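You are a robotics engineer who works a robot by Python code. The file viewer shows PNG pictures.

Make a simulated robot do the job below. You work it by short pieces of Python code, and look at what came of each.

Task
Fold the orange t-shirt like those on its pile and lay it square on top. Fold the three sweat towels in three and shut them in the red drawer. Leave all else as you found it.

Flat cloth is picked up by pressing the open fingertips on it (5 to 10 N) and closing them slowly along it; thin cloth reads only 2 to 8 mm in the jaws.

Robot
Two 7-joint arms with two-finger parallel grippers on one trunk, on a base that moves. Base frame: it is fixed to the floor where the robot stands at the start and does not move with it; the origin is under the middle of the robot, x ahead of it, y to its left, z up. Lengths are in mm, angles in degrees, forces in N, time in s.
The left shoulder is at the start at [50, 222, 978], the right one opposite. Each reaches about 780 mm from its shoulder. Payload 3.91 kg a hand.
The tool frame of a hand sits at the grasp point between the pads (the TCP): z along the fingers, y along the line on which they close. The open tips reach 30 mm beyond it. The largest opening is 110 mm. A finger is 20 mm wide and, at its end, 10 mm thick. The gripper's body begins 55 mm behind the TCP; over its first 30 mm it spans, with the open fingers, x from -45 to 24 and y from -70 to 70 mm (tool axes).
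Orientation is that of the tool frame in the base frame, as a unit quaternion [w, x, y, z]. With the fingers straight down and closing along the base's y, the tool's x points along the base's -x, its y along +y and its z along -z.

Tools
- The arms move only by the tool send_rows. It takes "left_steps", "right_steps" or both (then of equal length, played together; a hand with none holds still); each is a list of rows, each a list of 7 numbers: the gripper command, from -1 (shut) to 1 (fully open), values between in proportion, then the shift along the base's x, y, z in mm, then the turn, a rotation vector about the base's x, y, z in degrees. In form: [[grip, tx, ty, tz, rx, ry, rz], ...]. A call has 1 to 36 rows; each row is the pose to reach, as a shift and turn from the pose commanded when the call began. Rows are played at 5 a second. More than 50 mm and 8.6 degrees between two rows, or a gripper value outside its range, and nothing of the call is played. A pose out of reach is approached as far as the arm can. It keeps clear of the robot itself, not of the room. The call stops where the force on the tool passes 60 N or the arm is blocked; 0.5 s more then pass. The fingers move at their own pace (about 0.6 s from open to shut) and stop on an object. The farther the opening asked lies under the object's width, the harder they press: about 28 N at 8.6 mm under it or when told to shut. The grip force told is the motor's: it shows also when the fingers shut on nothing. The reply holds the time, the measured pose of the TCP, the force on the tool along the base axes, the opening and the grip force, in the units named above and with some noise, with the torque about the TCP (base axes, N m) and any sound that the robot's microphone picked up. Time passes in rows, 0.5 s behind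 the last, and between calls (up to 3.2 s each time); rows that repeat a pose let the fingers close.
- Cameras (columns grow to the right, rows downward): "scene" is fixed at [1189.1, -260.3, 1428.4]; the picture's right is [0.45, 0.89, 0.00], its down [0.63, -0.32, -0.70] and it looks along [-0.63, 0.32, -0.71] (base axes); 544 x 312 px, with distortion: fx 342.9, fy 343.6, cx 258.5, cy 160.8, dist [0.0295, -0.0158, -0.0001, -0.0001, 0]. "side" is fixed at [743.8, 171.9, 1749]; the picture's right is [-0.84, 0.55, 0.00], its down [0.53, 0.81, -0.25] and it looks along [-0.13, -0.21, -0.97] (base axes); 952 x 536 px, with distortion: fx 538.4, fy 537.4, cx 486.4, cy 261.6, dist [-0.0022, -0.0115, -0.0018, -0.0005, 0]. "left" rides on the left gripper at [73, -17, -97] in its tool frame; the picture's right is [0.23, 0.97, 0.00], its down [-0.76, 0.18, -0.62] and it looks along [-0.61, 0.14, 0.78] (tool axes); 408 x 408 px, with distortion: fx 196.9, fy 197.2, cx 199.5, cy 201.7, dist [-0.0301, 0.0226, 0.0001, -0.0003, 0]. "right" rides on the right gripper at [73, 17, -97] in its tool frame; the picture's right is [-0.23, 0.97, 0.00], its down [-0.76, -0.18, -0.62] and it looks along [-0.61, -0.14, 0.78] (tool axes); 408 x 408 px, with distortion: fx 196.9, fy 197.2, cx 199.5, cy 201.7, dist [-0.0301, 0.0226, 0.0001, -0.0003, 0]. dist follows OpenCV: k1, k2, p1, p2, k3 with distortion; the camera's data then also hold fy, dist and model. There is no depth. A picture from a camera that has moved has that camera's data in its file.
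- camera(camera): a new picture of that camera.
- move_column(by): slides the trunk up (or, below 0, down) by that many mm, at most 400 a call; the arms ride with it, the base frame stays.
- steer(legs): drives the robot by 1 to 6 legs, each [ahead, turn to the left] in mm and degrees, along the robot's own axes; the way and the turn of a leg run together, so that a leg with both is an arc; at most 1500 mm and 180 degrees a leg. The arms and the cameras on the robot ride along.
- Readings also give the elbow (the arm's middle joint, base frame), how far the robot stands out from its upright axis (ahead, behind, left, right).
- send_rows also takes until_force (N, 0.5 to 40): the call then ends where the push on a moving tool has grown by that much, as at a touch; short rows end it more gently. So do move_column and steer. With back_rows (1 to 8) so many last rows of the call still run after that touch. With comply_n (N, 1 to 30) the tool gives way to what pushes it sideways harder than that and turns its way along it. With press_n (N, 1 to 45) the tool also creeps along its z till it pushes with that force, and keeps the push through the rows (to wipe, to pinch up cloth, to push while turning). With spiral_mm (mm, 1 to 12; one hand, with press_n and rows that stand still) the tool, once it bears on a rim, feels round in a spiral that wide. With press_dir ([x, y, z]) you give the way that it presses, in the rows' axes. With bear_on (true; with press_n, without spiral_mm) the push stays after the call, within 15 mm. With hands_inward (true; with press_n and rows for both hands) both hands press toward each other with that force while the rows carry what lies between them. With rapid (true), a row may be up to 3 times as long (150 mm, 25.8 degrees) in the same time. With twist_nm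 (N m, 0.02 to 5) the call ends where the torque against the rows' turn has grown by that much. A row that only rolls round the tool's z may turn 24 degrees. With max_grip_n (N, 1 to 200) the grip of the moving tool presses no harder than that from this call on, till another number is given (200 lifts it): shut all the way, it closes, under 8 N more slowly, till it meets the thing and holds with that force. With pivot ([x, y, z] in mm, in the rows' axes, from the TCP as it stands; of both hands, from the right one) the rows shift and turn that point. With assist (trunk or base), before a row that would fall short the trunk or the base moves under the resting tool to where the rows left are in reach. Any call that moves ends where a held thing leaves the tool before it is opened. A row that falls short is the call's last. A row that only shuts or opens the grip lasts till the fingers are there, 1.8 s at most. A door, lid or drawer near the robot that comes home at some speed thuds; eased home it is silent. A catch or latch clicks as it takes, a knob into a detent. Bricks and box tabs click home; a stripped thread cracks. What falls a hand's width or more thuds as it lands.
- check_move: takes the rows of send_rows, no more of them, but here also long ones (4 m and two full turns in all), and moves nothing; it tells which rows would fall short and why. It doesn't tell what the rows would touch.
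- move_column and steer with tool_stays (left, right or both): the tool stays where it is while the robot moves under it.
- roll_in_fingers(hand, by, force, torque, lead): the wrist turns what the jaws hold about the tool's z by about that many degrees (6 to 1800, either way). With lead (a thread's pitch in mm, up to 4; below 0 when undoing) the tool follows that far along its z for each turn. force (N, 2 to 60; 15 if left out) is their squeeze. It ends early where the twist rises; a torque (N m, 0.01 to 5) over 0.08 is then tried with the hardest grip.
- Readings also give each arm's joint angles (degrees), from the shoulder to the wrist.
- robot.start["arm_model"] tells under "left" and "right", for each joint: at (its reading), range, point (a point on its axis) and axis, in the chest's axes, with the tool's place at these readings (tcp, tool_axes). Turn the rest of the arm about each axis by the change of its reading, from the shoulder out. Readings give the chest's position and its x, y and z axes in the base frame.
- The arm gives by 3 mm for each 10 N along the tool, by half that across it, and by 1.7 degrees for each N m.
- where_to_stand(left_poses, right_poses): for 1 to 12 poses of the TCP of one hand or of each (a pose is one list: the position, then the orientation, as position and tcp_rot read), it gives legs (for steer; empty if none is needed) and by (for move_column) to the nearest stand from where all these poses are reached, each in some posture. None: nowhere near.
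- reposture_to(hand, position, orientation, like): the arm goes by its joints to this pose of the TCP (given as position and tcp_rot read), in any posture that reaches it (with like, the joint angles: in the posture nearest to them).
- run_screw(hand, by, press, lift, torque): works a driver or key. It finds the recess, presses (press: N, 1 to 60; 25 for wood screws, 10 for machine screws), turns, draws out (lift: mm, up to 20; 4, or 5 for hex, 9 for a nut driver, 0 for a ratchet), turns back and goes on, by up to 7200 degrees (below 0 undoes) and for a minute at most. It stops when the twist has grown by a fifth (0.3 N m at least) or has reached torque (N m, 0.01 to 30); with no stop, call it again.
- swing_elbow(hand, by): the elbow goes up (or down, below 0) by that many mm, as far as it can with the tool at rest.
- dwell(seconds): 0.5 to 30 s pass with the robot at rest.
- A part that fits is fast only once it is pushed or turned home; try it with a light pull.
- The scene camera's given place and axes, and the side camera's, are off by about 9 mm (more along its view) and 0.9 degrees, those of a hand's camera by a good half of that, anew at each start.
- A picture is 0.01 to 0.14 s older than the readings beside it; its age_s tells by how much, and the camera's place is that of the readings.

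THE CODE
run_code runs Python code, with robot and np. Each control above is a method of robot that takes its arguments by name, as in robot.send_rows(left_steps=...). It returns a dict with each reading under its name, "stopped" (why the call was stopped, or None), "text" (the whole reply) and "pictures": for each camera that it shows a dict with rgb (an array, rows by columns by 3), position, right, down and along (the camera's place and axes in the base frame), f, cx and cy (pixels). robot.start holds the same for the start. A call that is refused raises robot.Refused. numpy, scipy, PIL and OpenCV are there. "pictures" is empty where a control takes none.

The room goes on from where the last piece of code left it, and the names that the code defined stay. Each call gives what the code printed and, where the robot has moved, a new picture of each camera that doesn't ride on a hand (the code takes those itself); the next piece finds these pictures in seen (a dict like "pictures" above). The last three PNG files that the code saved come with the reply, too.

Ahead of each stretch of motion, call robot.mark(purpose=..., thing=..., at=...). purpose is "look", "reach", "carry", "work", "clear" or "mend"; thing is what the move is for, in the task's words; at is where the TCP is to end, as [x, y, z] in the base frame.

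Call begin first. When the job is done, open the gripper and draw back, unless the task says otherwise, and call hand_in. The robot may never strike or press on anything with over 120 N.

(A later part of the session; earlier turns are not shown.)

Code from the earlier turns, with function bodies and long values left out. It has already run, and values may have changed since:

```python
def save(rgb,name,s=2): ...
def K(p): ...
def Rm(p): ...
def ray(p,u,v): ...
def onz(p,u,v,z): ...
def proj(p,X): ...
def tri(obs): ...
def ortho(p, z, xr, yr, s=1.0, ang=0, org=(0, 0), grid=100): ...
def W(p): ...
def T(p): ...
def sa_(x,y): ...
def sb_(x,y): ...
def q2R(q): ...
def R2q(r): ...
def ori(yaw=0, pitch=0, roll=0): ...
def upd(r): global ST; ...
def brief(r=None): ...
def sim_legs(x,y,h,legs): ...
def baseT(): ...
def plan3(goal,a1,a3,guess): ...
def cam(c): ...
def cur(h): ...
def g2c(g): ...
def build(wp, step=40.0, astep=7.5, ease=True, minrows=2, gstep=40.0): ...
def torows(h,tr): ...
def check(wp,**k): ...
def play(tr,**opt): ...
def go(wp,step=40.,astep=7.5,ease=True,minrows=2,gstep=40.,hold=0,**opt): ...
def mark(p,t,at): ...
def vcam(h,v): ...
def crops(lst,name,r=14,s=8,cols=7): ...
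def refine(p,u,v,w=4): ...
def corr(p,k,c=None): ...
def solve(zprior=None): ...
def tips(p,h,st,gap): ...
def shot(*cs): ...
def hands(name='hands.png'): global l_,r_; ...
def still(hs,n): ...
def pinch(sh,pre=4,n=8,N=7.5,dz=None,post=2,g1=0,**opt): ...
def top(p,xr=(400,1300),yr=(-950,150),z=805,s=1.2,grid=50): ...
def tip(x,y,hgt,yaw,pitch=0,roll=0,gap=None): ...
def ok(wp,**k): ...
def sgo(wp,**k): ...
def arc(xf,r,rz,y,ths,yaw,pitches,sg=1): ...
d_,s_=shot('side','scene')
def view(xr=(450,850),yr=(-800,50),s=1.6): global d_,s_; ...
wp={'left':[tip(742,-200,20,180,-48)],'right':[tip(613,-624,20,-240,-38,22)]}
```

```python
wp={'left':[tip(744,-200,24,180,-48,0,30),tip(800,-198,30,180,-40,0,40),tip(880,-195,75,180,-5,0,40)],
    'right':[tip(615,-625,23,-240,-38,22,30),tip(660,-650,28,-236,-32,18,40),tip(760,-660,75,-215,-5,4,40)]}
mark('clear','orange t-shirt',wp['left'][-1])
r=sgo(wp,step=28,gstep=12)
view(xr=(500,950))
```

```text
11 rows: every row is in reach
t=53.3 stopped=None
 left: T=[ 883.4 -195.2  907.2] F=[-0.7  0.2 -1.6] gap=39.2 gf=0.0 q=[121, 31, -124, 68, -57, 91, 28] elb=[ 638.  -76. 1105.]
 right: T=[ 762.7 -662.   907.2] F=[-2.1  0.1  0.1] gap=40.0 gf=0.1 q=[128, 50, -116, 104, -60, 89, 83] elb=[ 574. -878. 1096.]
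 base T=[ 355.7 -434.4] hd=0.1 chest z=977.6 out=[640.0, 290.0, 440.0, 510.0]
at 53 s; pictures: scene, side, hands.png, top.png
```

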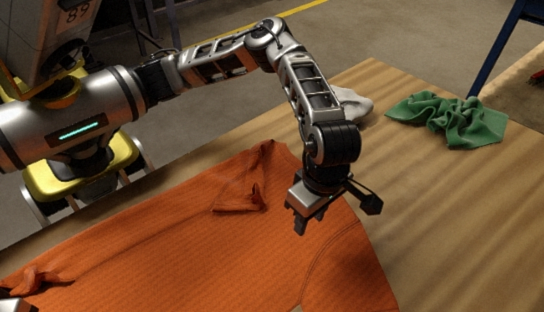

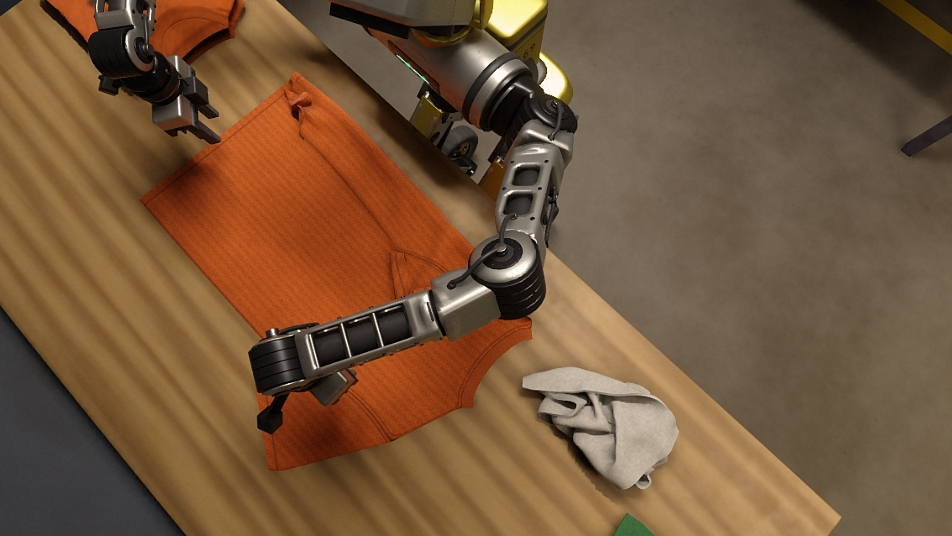

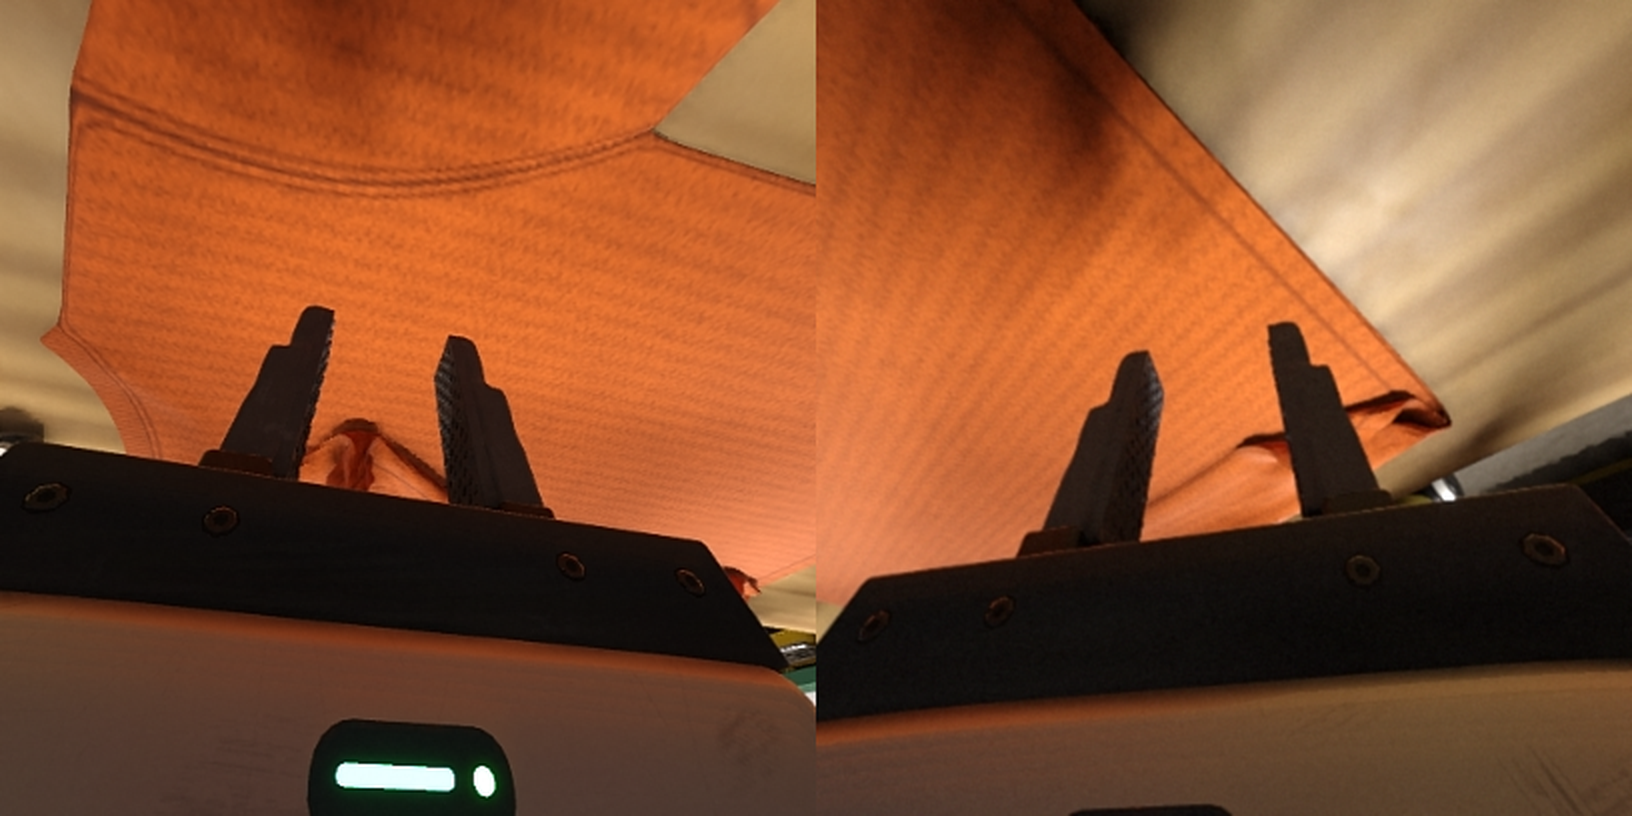

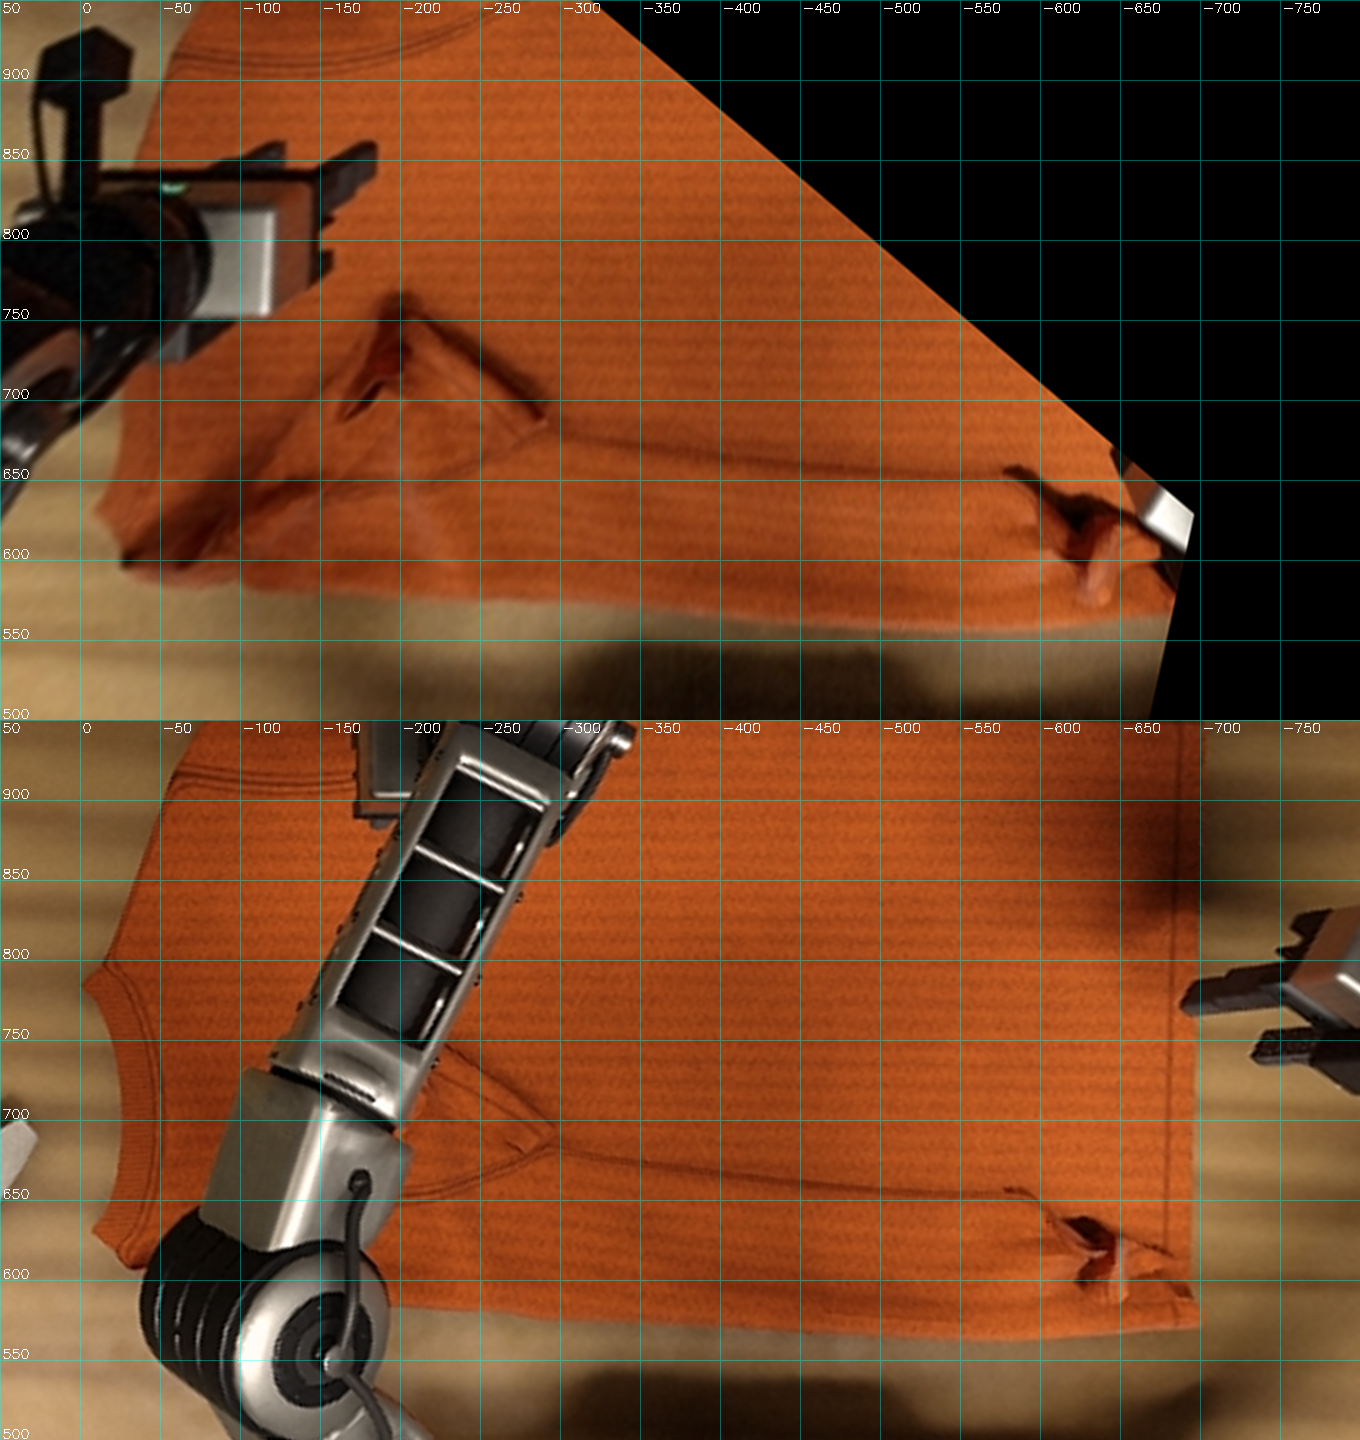

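```python
def pt(p,u,v,z=804,w=3,ref=True):
    if ref: u,v=refine(p,u,v,w)
    return T(onz(p,u,v,z))
print(pt(d_,141,199),pt(d_,270,470),pt(d_,254,374))
wp={'left':[tip(1010,-188,45,180,22,0,38),tip(1062,-184,16,180,30,0,38)],
    'right':[tip(900,-680,45,-258,0,0,38),tip(941,-685,10,-270,0,0,38)]}
mark('reach','orange t-shirt',wp['left'][-1])
r=sgo(wp)
view(xr=(750,1150))
```

```text
[ 950.6 -702.3  804. ] [1088.6 -169.6  804. ] [1005.2 -305.3  804. ]
9 rows: every row is in reach
t=55.6 stopped=None
 left: T=[1046.8 -183.9  843.6] F=[-2.3  0.1 -2.3] gap=39.2 gf=0.1 q=[107, 24, -124, 50, -73, 52, 24] elb=[ 676. -109. 1047.]
 right: T=[ 940.9 -685.5  841.9] F=[-0.5 -0.8  0.7] gap=37.0 gf=0.1 q=[110, 26, -123, 55, -61, 82, 112] elb=[ 669. -776. 1063.]
 base T=[ 355.6 -434.4] hd=0.1 chest z=978.3 out=[720.0, 290.0, 400.0, 410.0]
at 56 s; pictures: scene, side, hands.png, top.png
```

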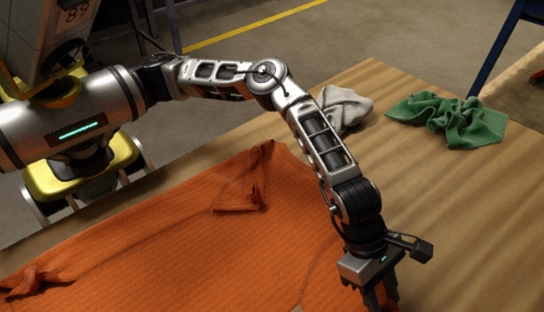

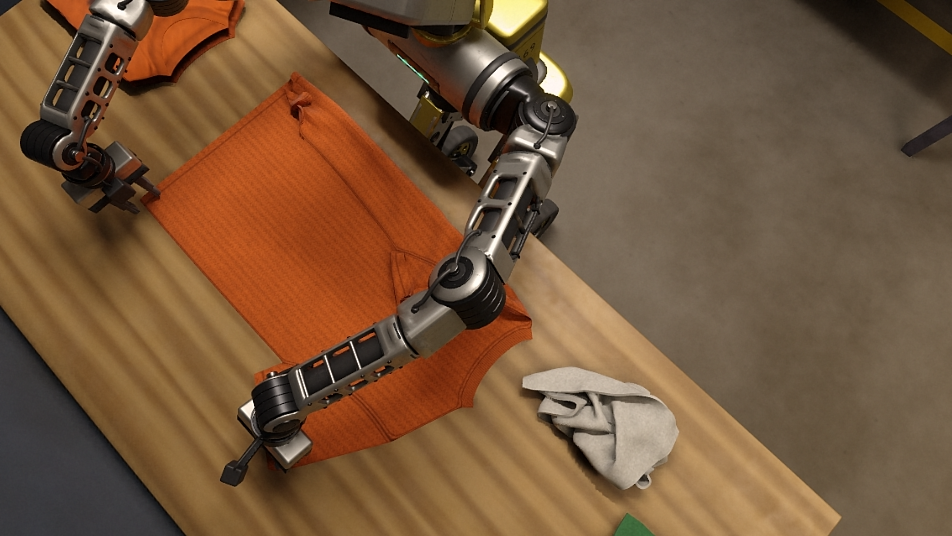

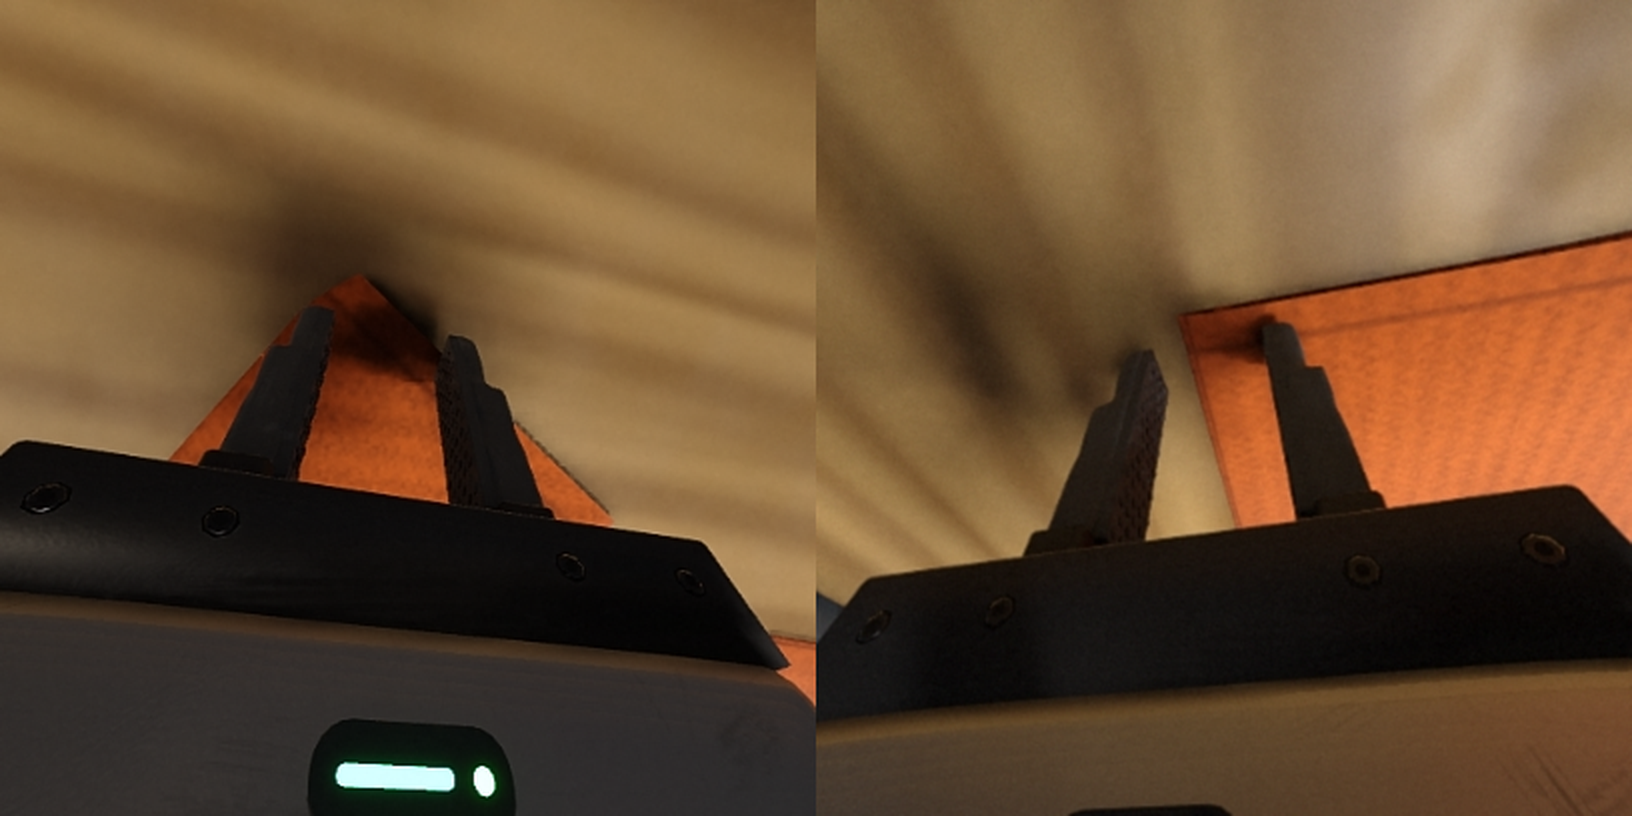

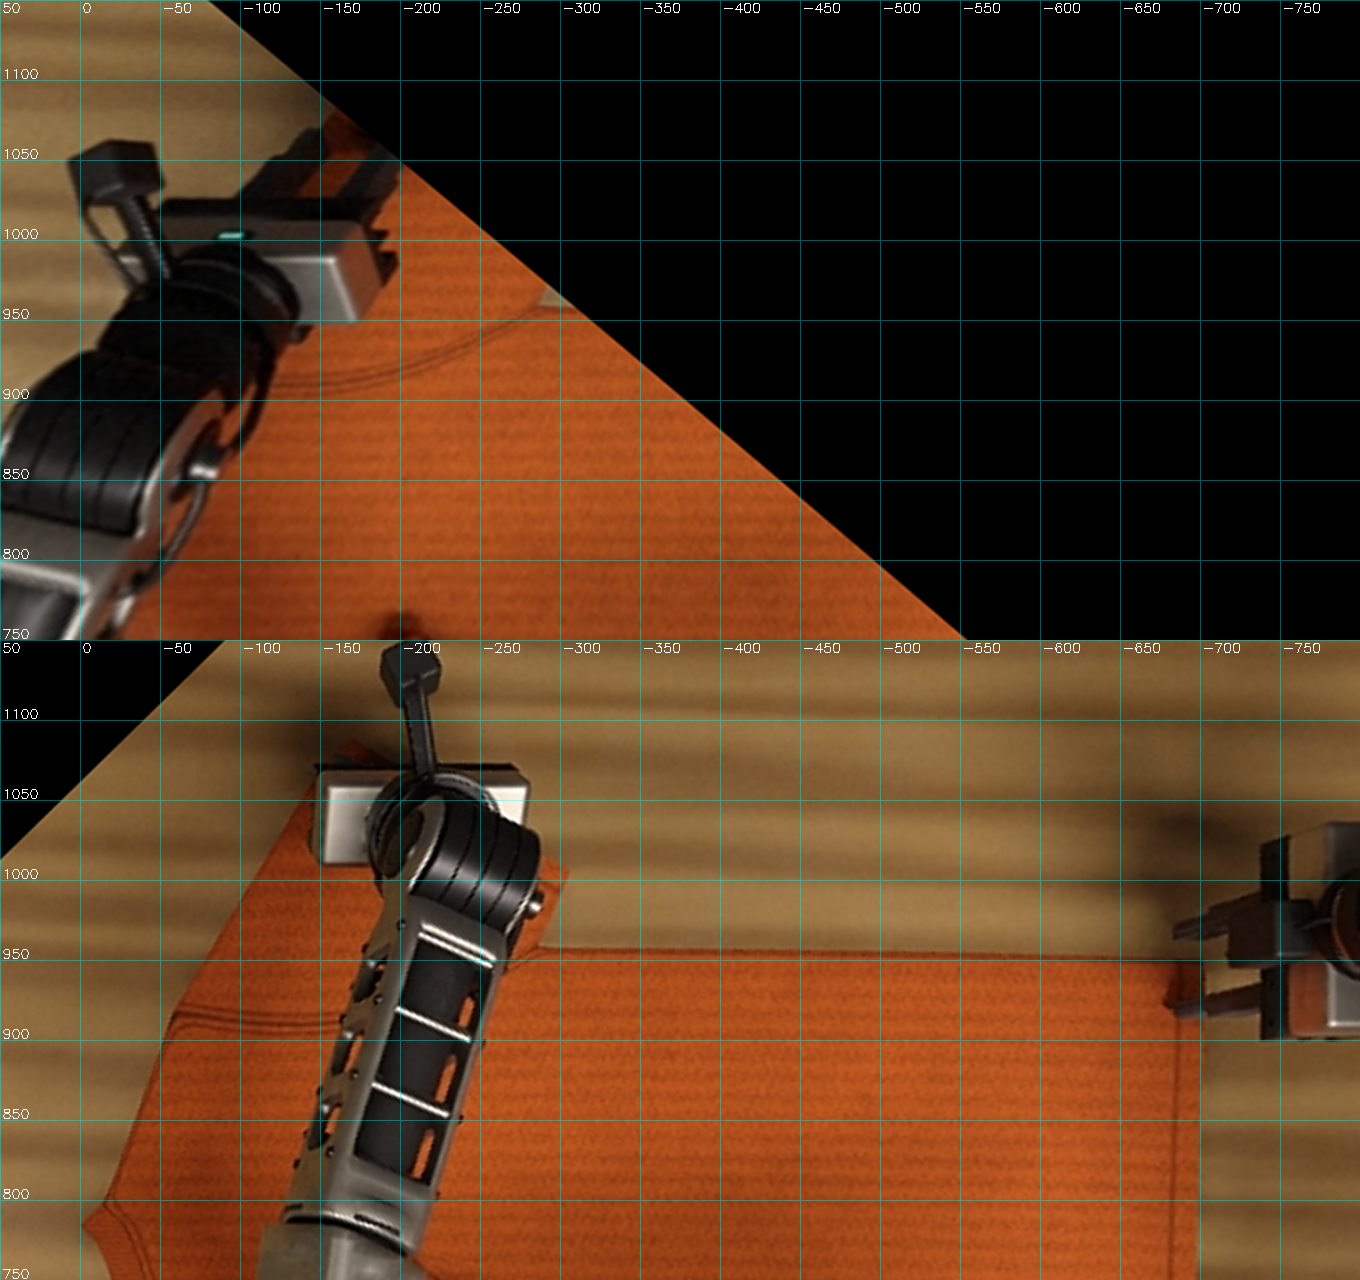

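```python
def pinch2(tg,sh,pre=5,n=7,N=8,post=3,g1=0,**opt):
    # tg: pose at touch; sh: shift while closing
    tr={}
    for h,w in tg.items():
        c0=cur(h);w=np.array([c0[i] if w[i] is None else w[i] for i in range(7)]);rows=[]
        for i in range(pre): rows.append(c0+(w-c0)*min(1,(i+1)/2))
        for i in range(n):
            e=w.copy();f=(i+1)/n;e[:2]+=np.array(sh[h])*f;e[6]=w[6]*(1-f)+g1*f;rows.append(e)
        rows+=[e]*post;tr[h]=np.array(rows)
    r=play(tr,press_n=N,press_dir=[0,0,-1],**opt);brief(r);return r
mark('work','orange t-shirt',tip(1058,-184,6,180,30))
r=pinch2({'left':tip(1058,-185,7,180,30,0),'right':tip(940,-685,2,-270,-2,0)},{'left':(0,0),'right':(-17,0)},pre=6)
view(xr=(750,1150))
```

```text
t=58.9 stopped=None
 left: T=[1042.6 -184.3  832.4] F=[-1.8 -0.7  7.7] gap=5.4 gf=2.7 q=[106, 26, -125, 54, -74, 50, 27] elb=[ 674. -102. 1045.]
 right: T=[ 923.9 -683.8  832.6] F=[ 2.4 -0.6  6.7] gap=3.1 gf=28.5 q=[110, 28, -123, 60, -62, 82, 114] elb=[ 664. -785. 1063.]
 base T=[ 355.7 -434.4] hd=0.1 chest z=978.3 out=[710.0, 290.0, 410.0, 420.0]
at 59 s; pictures: scene, side, hands.png, top.png
```

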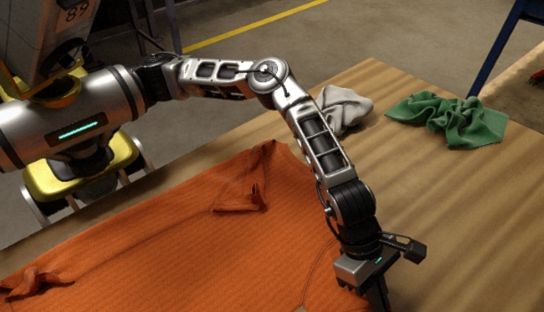

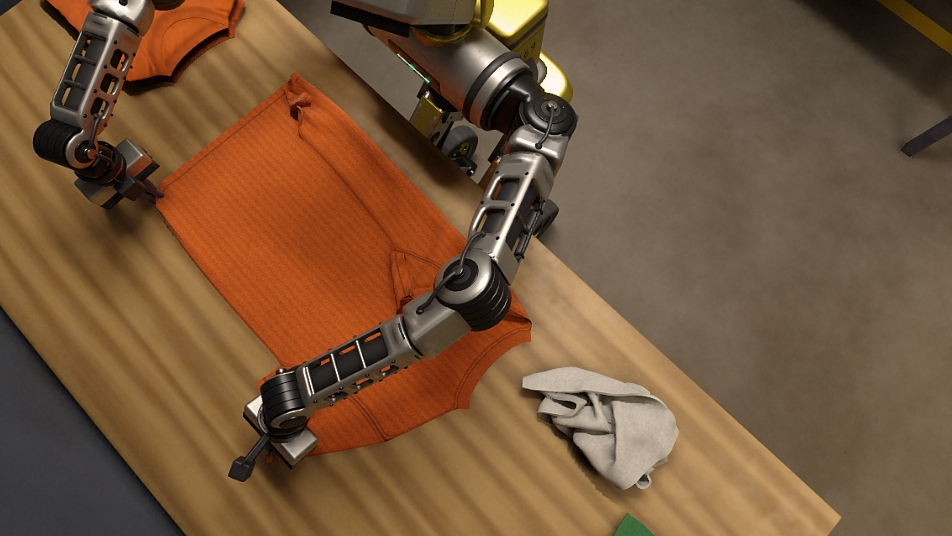

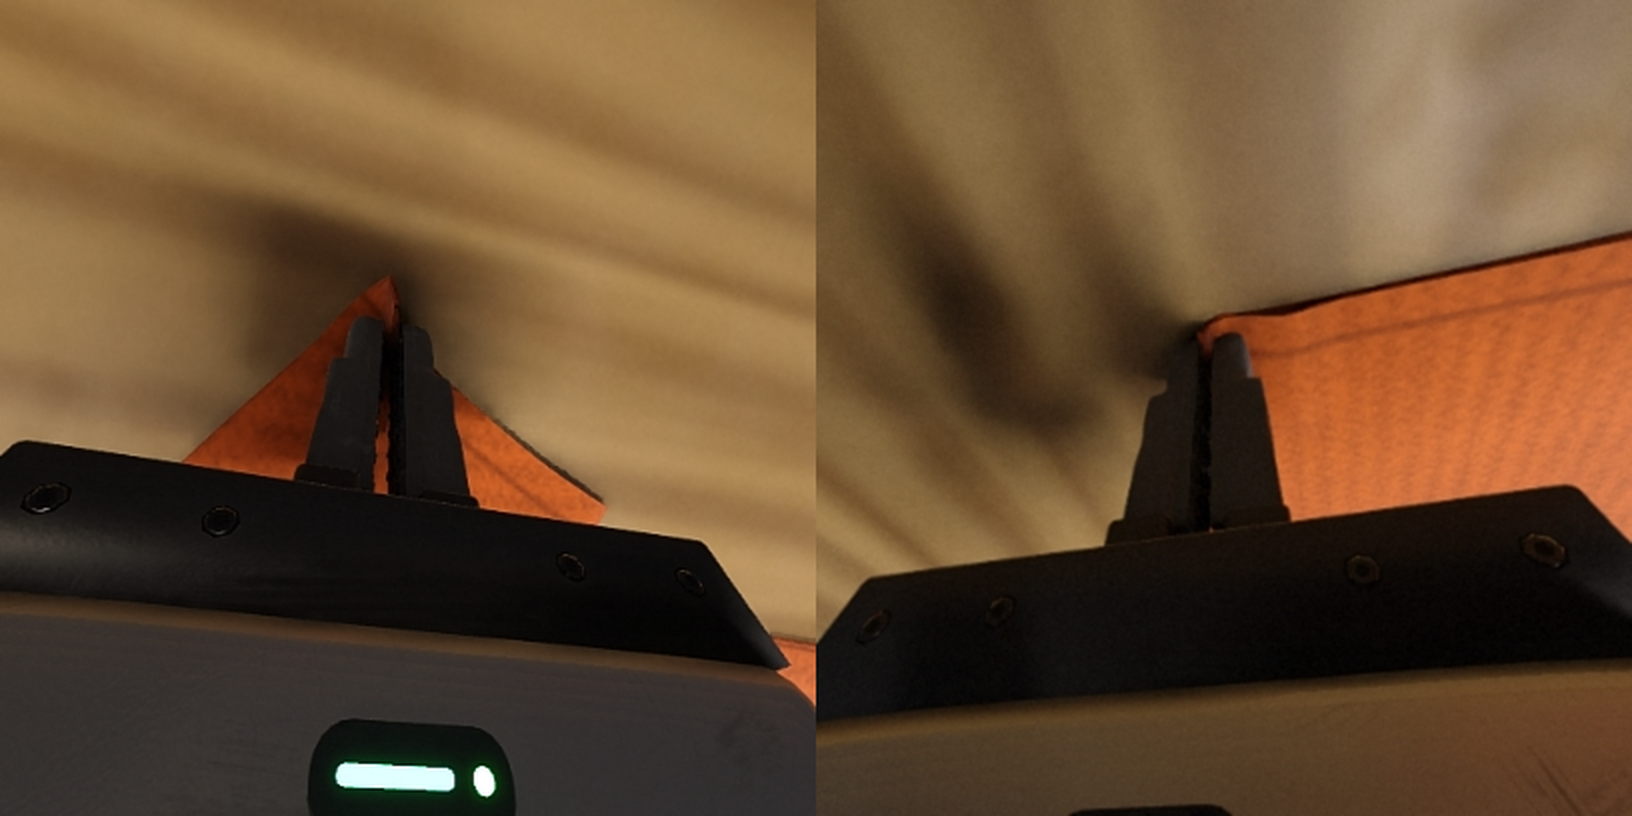

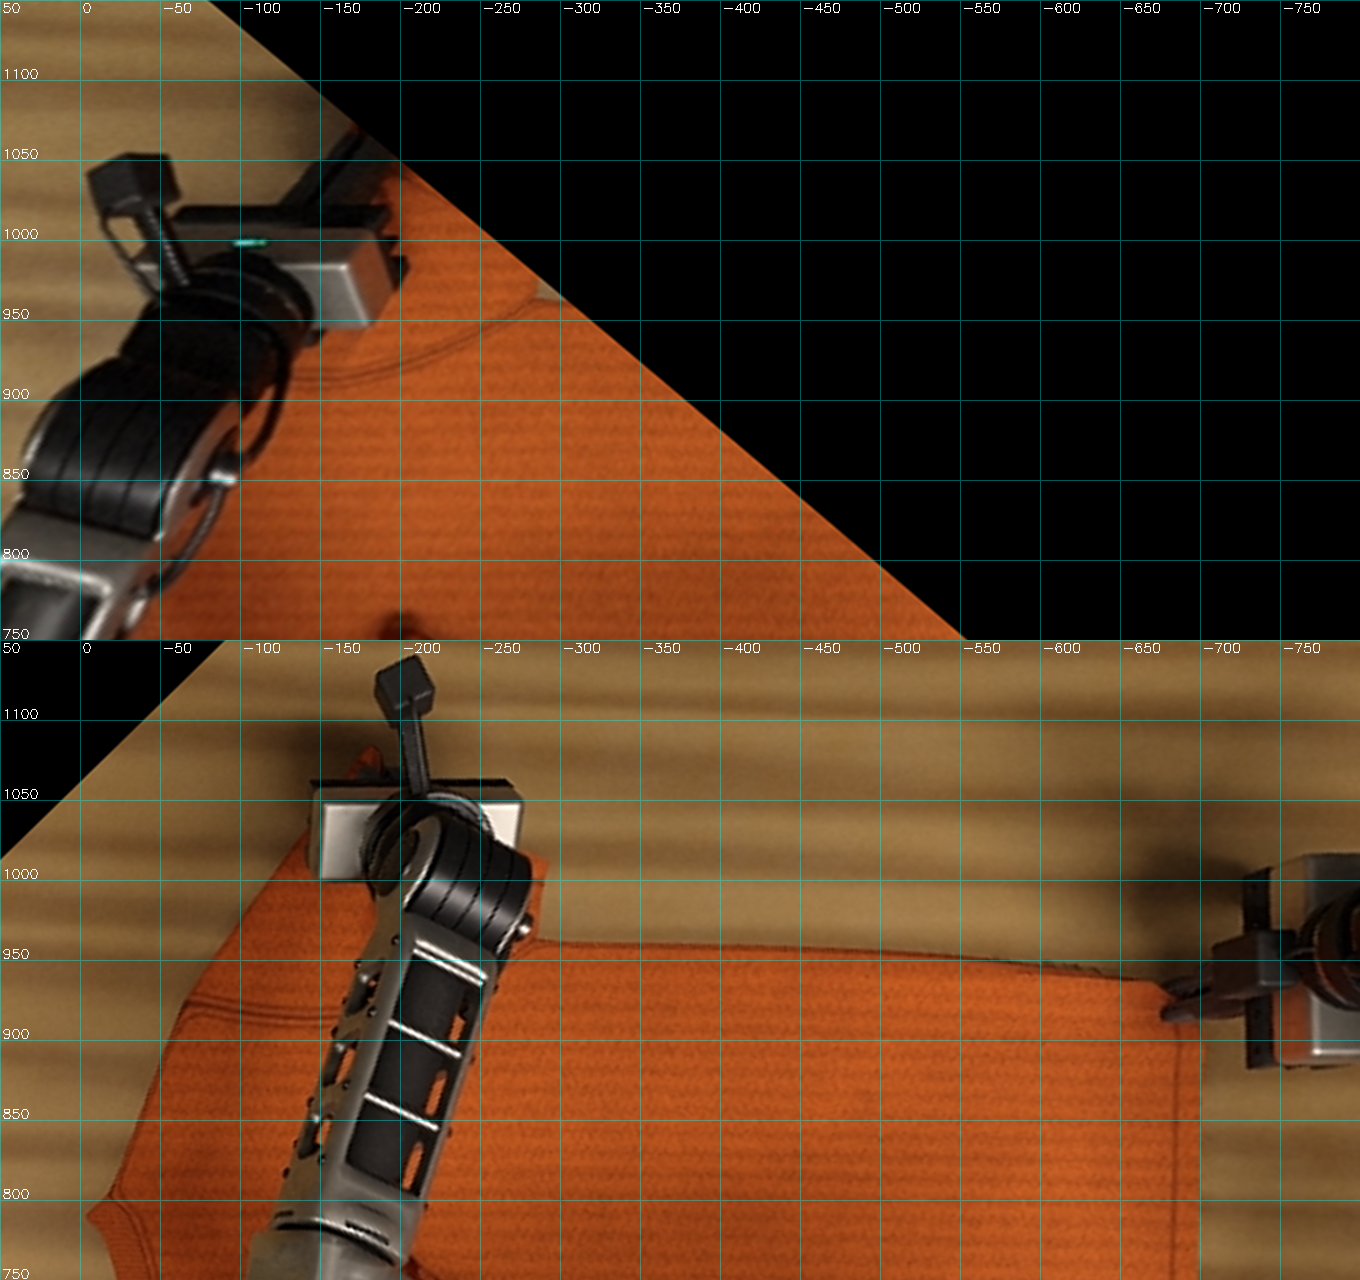

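```python
wp={'left':[tip(1050,-185,22,180,30,0,0),tip(985,-185,115,180,34),tip(895,-185,160,180,38),tip(830,-185,150,180,38),tip(768,-185,95,180,30),tip(730,-185,26,180,24)],
    'right':[tip(920,-685,12,-270,0,0,0),tip(898,-685,46,-270,8),tip(862,-685,64,-270,18),tip(826,-685,60,-270,27),tip(796,-685,38,-270,34),tip(782,-685,16,-270,38)]}
mark('work','orange t-shirt',wp['left'][-1])
r=sgo(wp,step=26)
view(xr=(520,940))
```

```text
19 rows: every row is in reach
t=63.2 stopped=None
 left: T=[ 717.8 -185.4  849.3] F=[-1.   0.4 -0.9] gap=3.6 gf=27.4 q=[131, 72, -122, 139, -99, 76, 67] elb=[ 495.   61. 1040.]
 right: T=[ 764.  -685.3  836.1] F=[-0.4 -0.4  0.5] gap=2.9 gf=28.2 q=[119, 71, -120, 139, -122, 69, 165] elb=[ 511. -936. 1026.]
 base T=[ 355.7 -434.4] hd=0.1 chest z=977.8 out=[440.0, 290.0, 560.0, 560.0]
at 64 s; pictures: scene, side, hands.png, top.png
```

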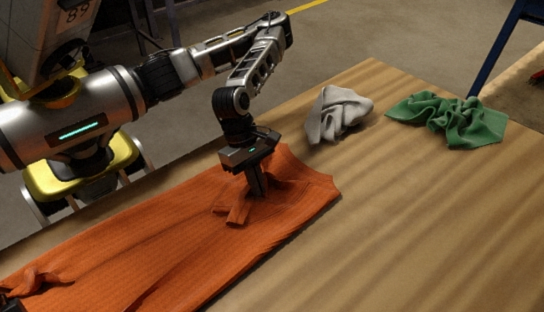

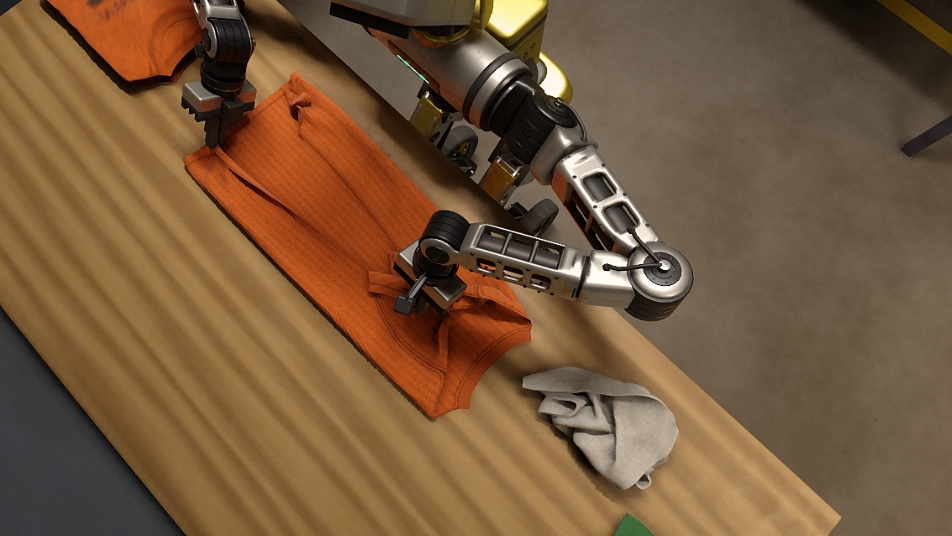

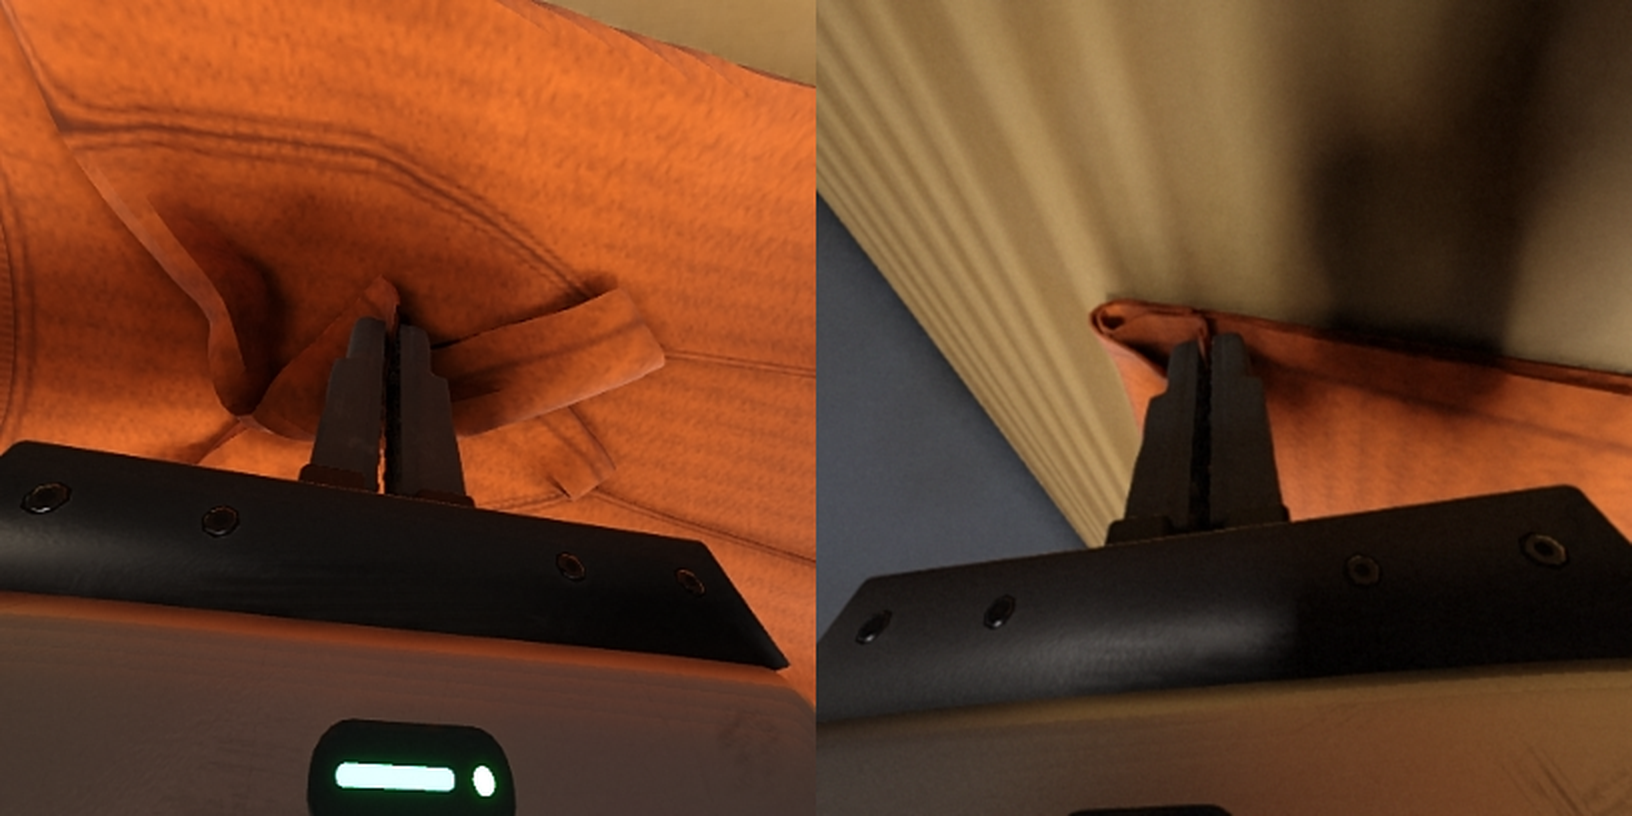

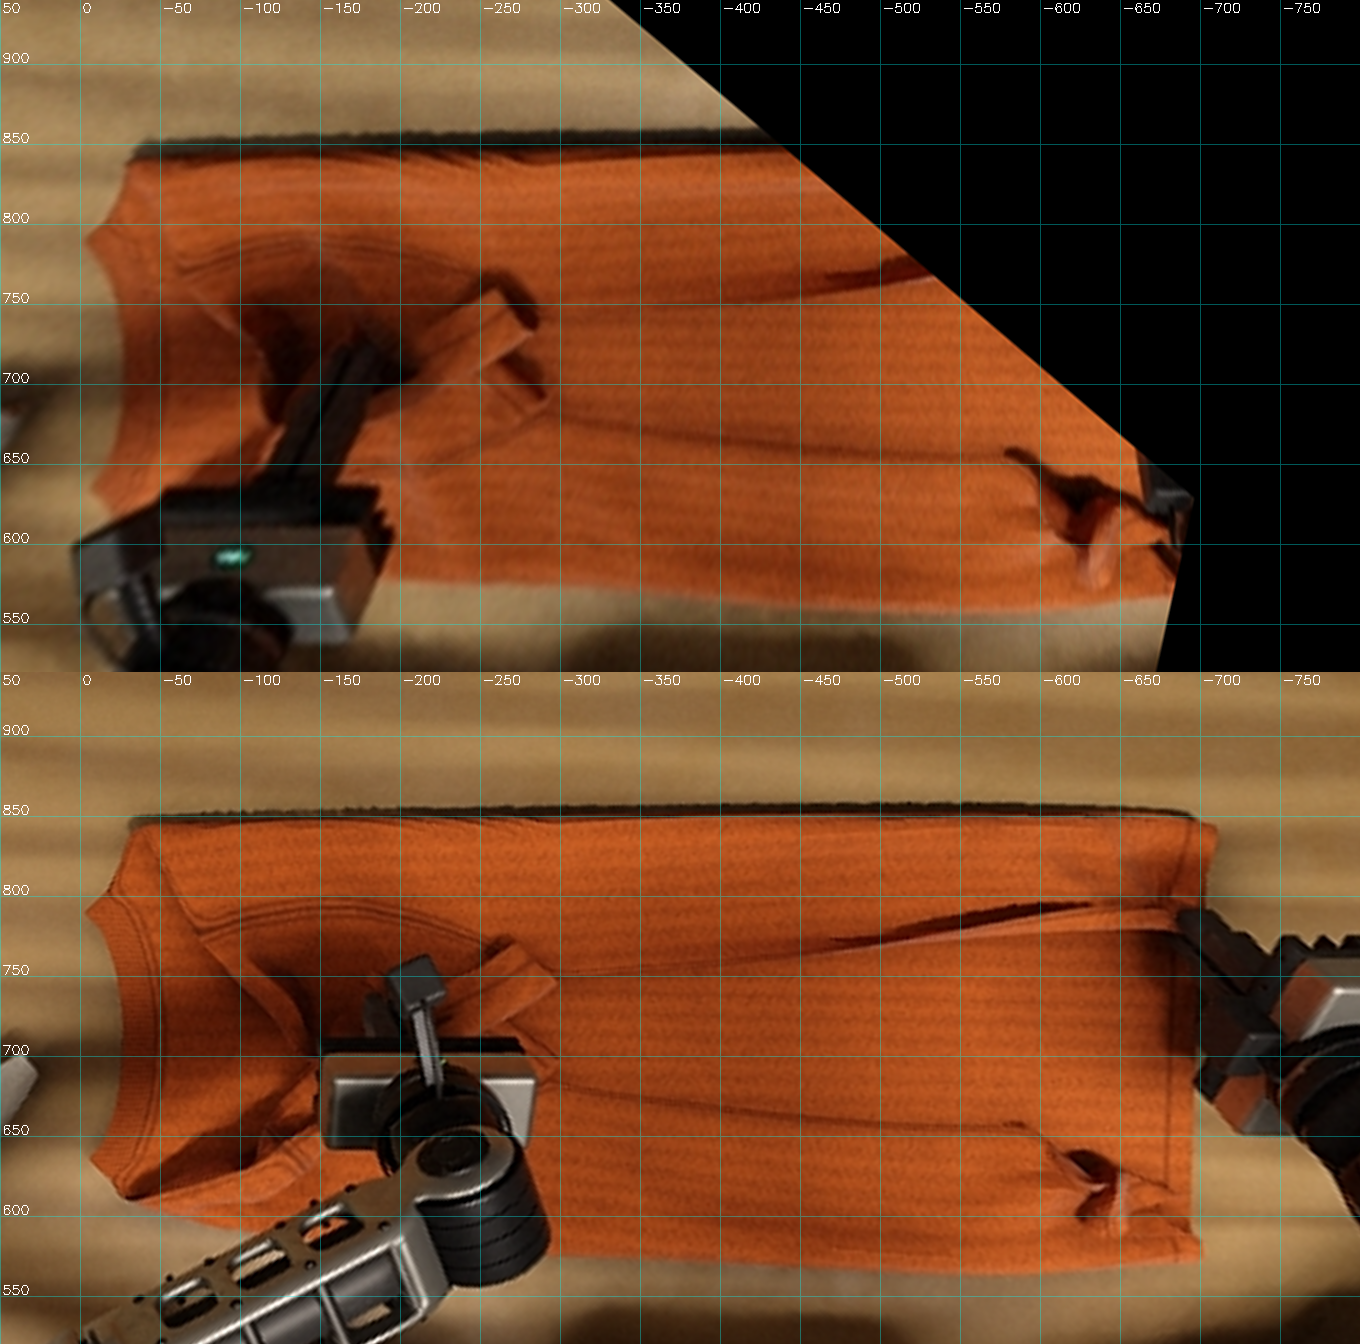

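```python
wp={'left':[tip(727,-185,20,180,22,0,0),tip(727,-185,20,180,22,0,26),tip(712,-185,45,180,12,0,32),tip(700,-215,110,175,0,0,36)],
    'right':[tip(769,-685,13,-270,32,0,0),tip(766,-685,14,-270,30,0,22),tip(748,-690,36,-266,22,0,30),tip(745,-720,90,-255,5,0,36)]}
mark('clear','orange t-shirt',wp['left'][-1])
r=sgo(wp,step=24,gstep=14)
view(xr=(520,940))
```

```text
9 rows: every row is in reach
t=65.9 stopped=None
 left: T=[ 699.8 -215.4  942. ] F=[ 0.1  1.7 -1.2] gap=35.5 gf=0.1 q=[137, 56, -113, 119, -60, 94, 53] elb=[ 535.   21. 1104.]
 right: T=[ 742.1 -720.6  922.3] F=[-1.   1.6 -0.9] gap=36.0 gf=0.0 q=[131, 64, -112, 114, -72, 94, 123] elb=[ 523. -920. 1068.]
 base T=[ 355.7 -434.4] hd=0.1 chest z=977.5 out=[440.0, 290.0, 530.0, 550.0]
at 66 s; pictures: scene, side, hands.png, top.png
```

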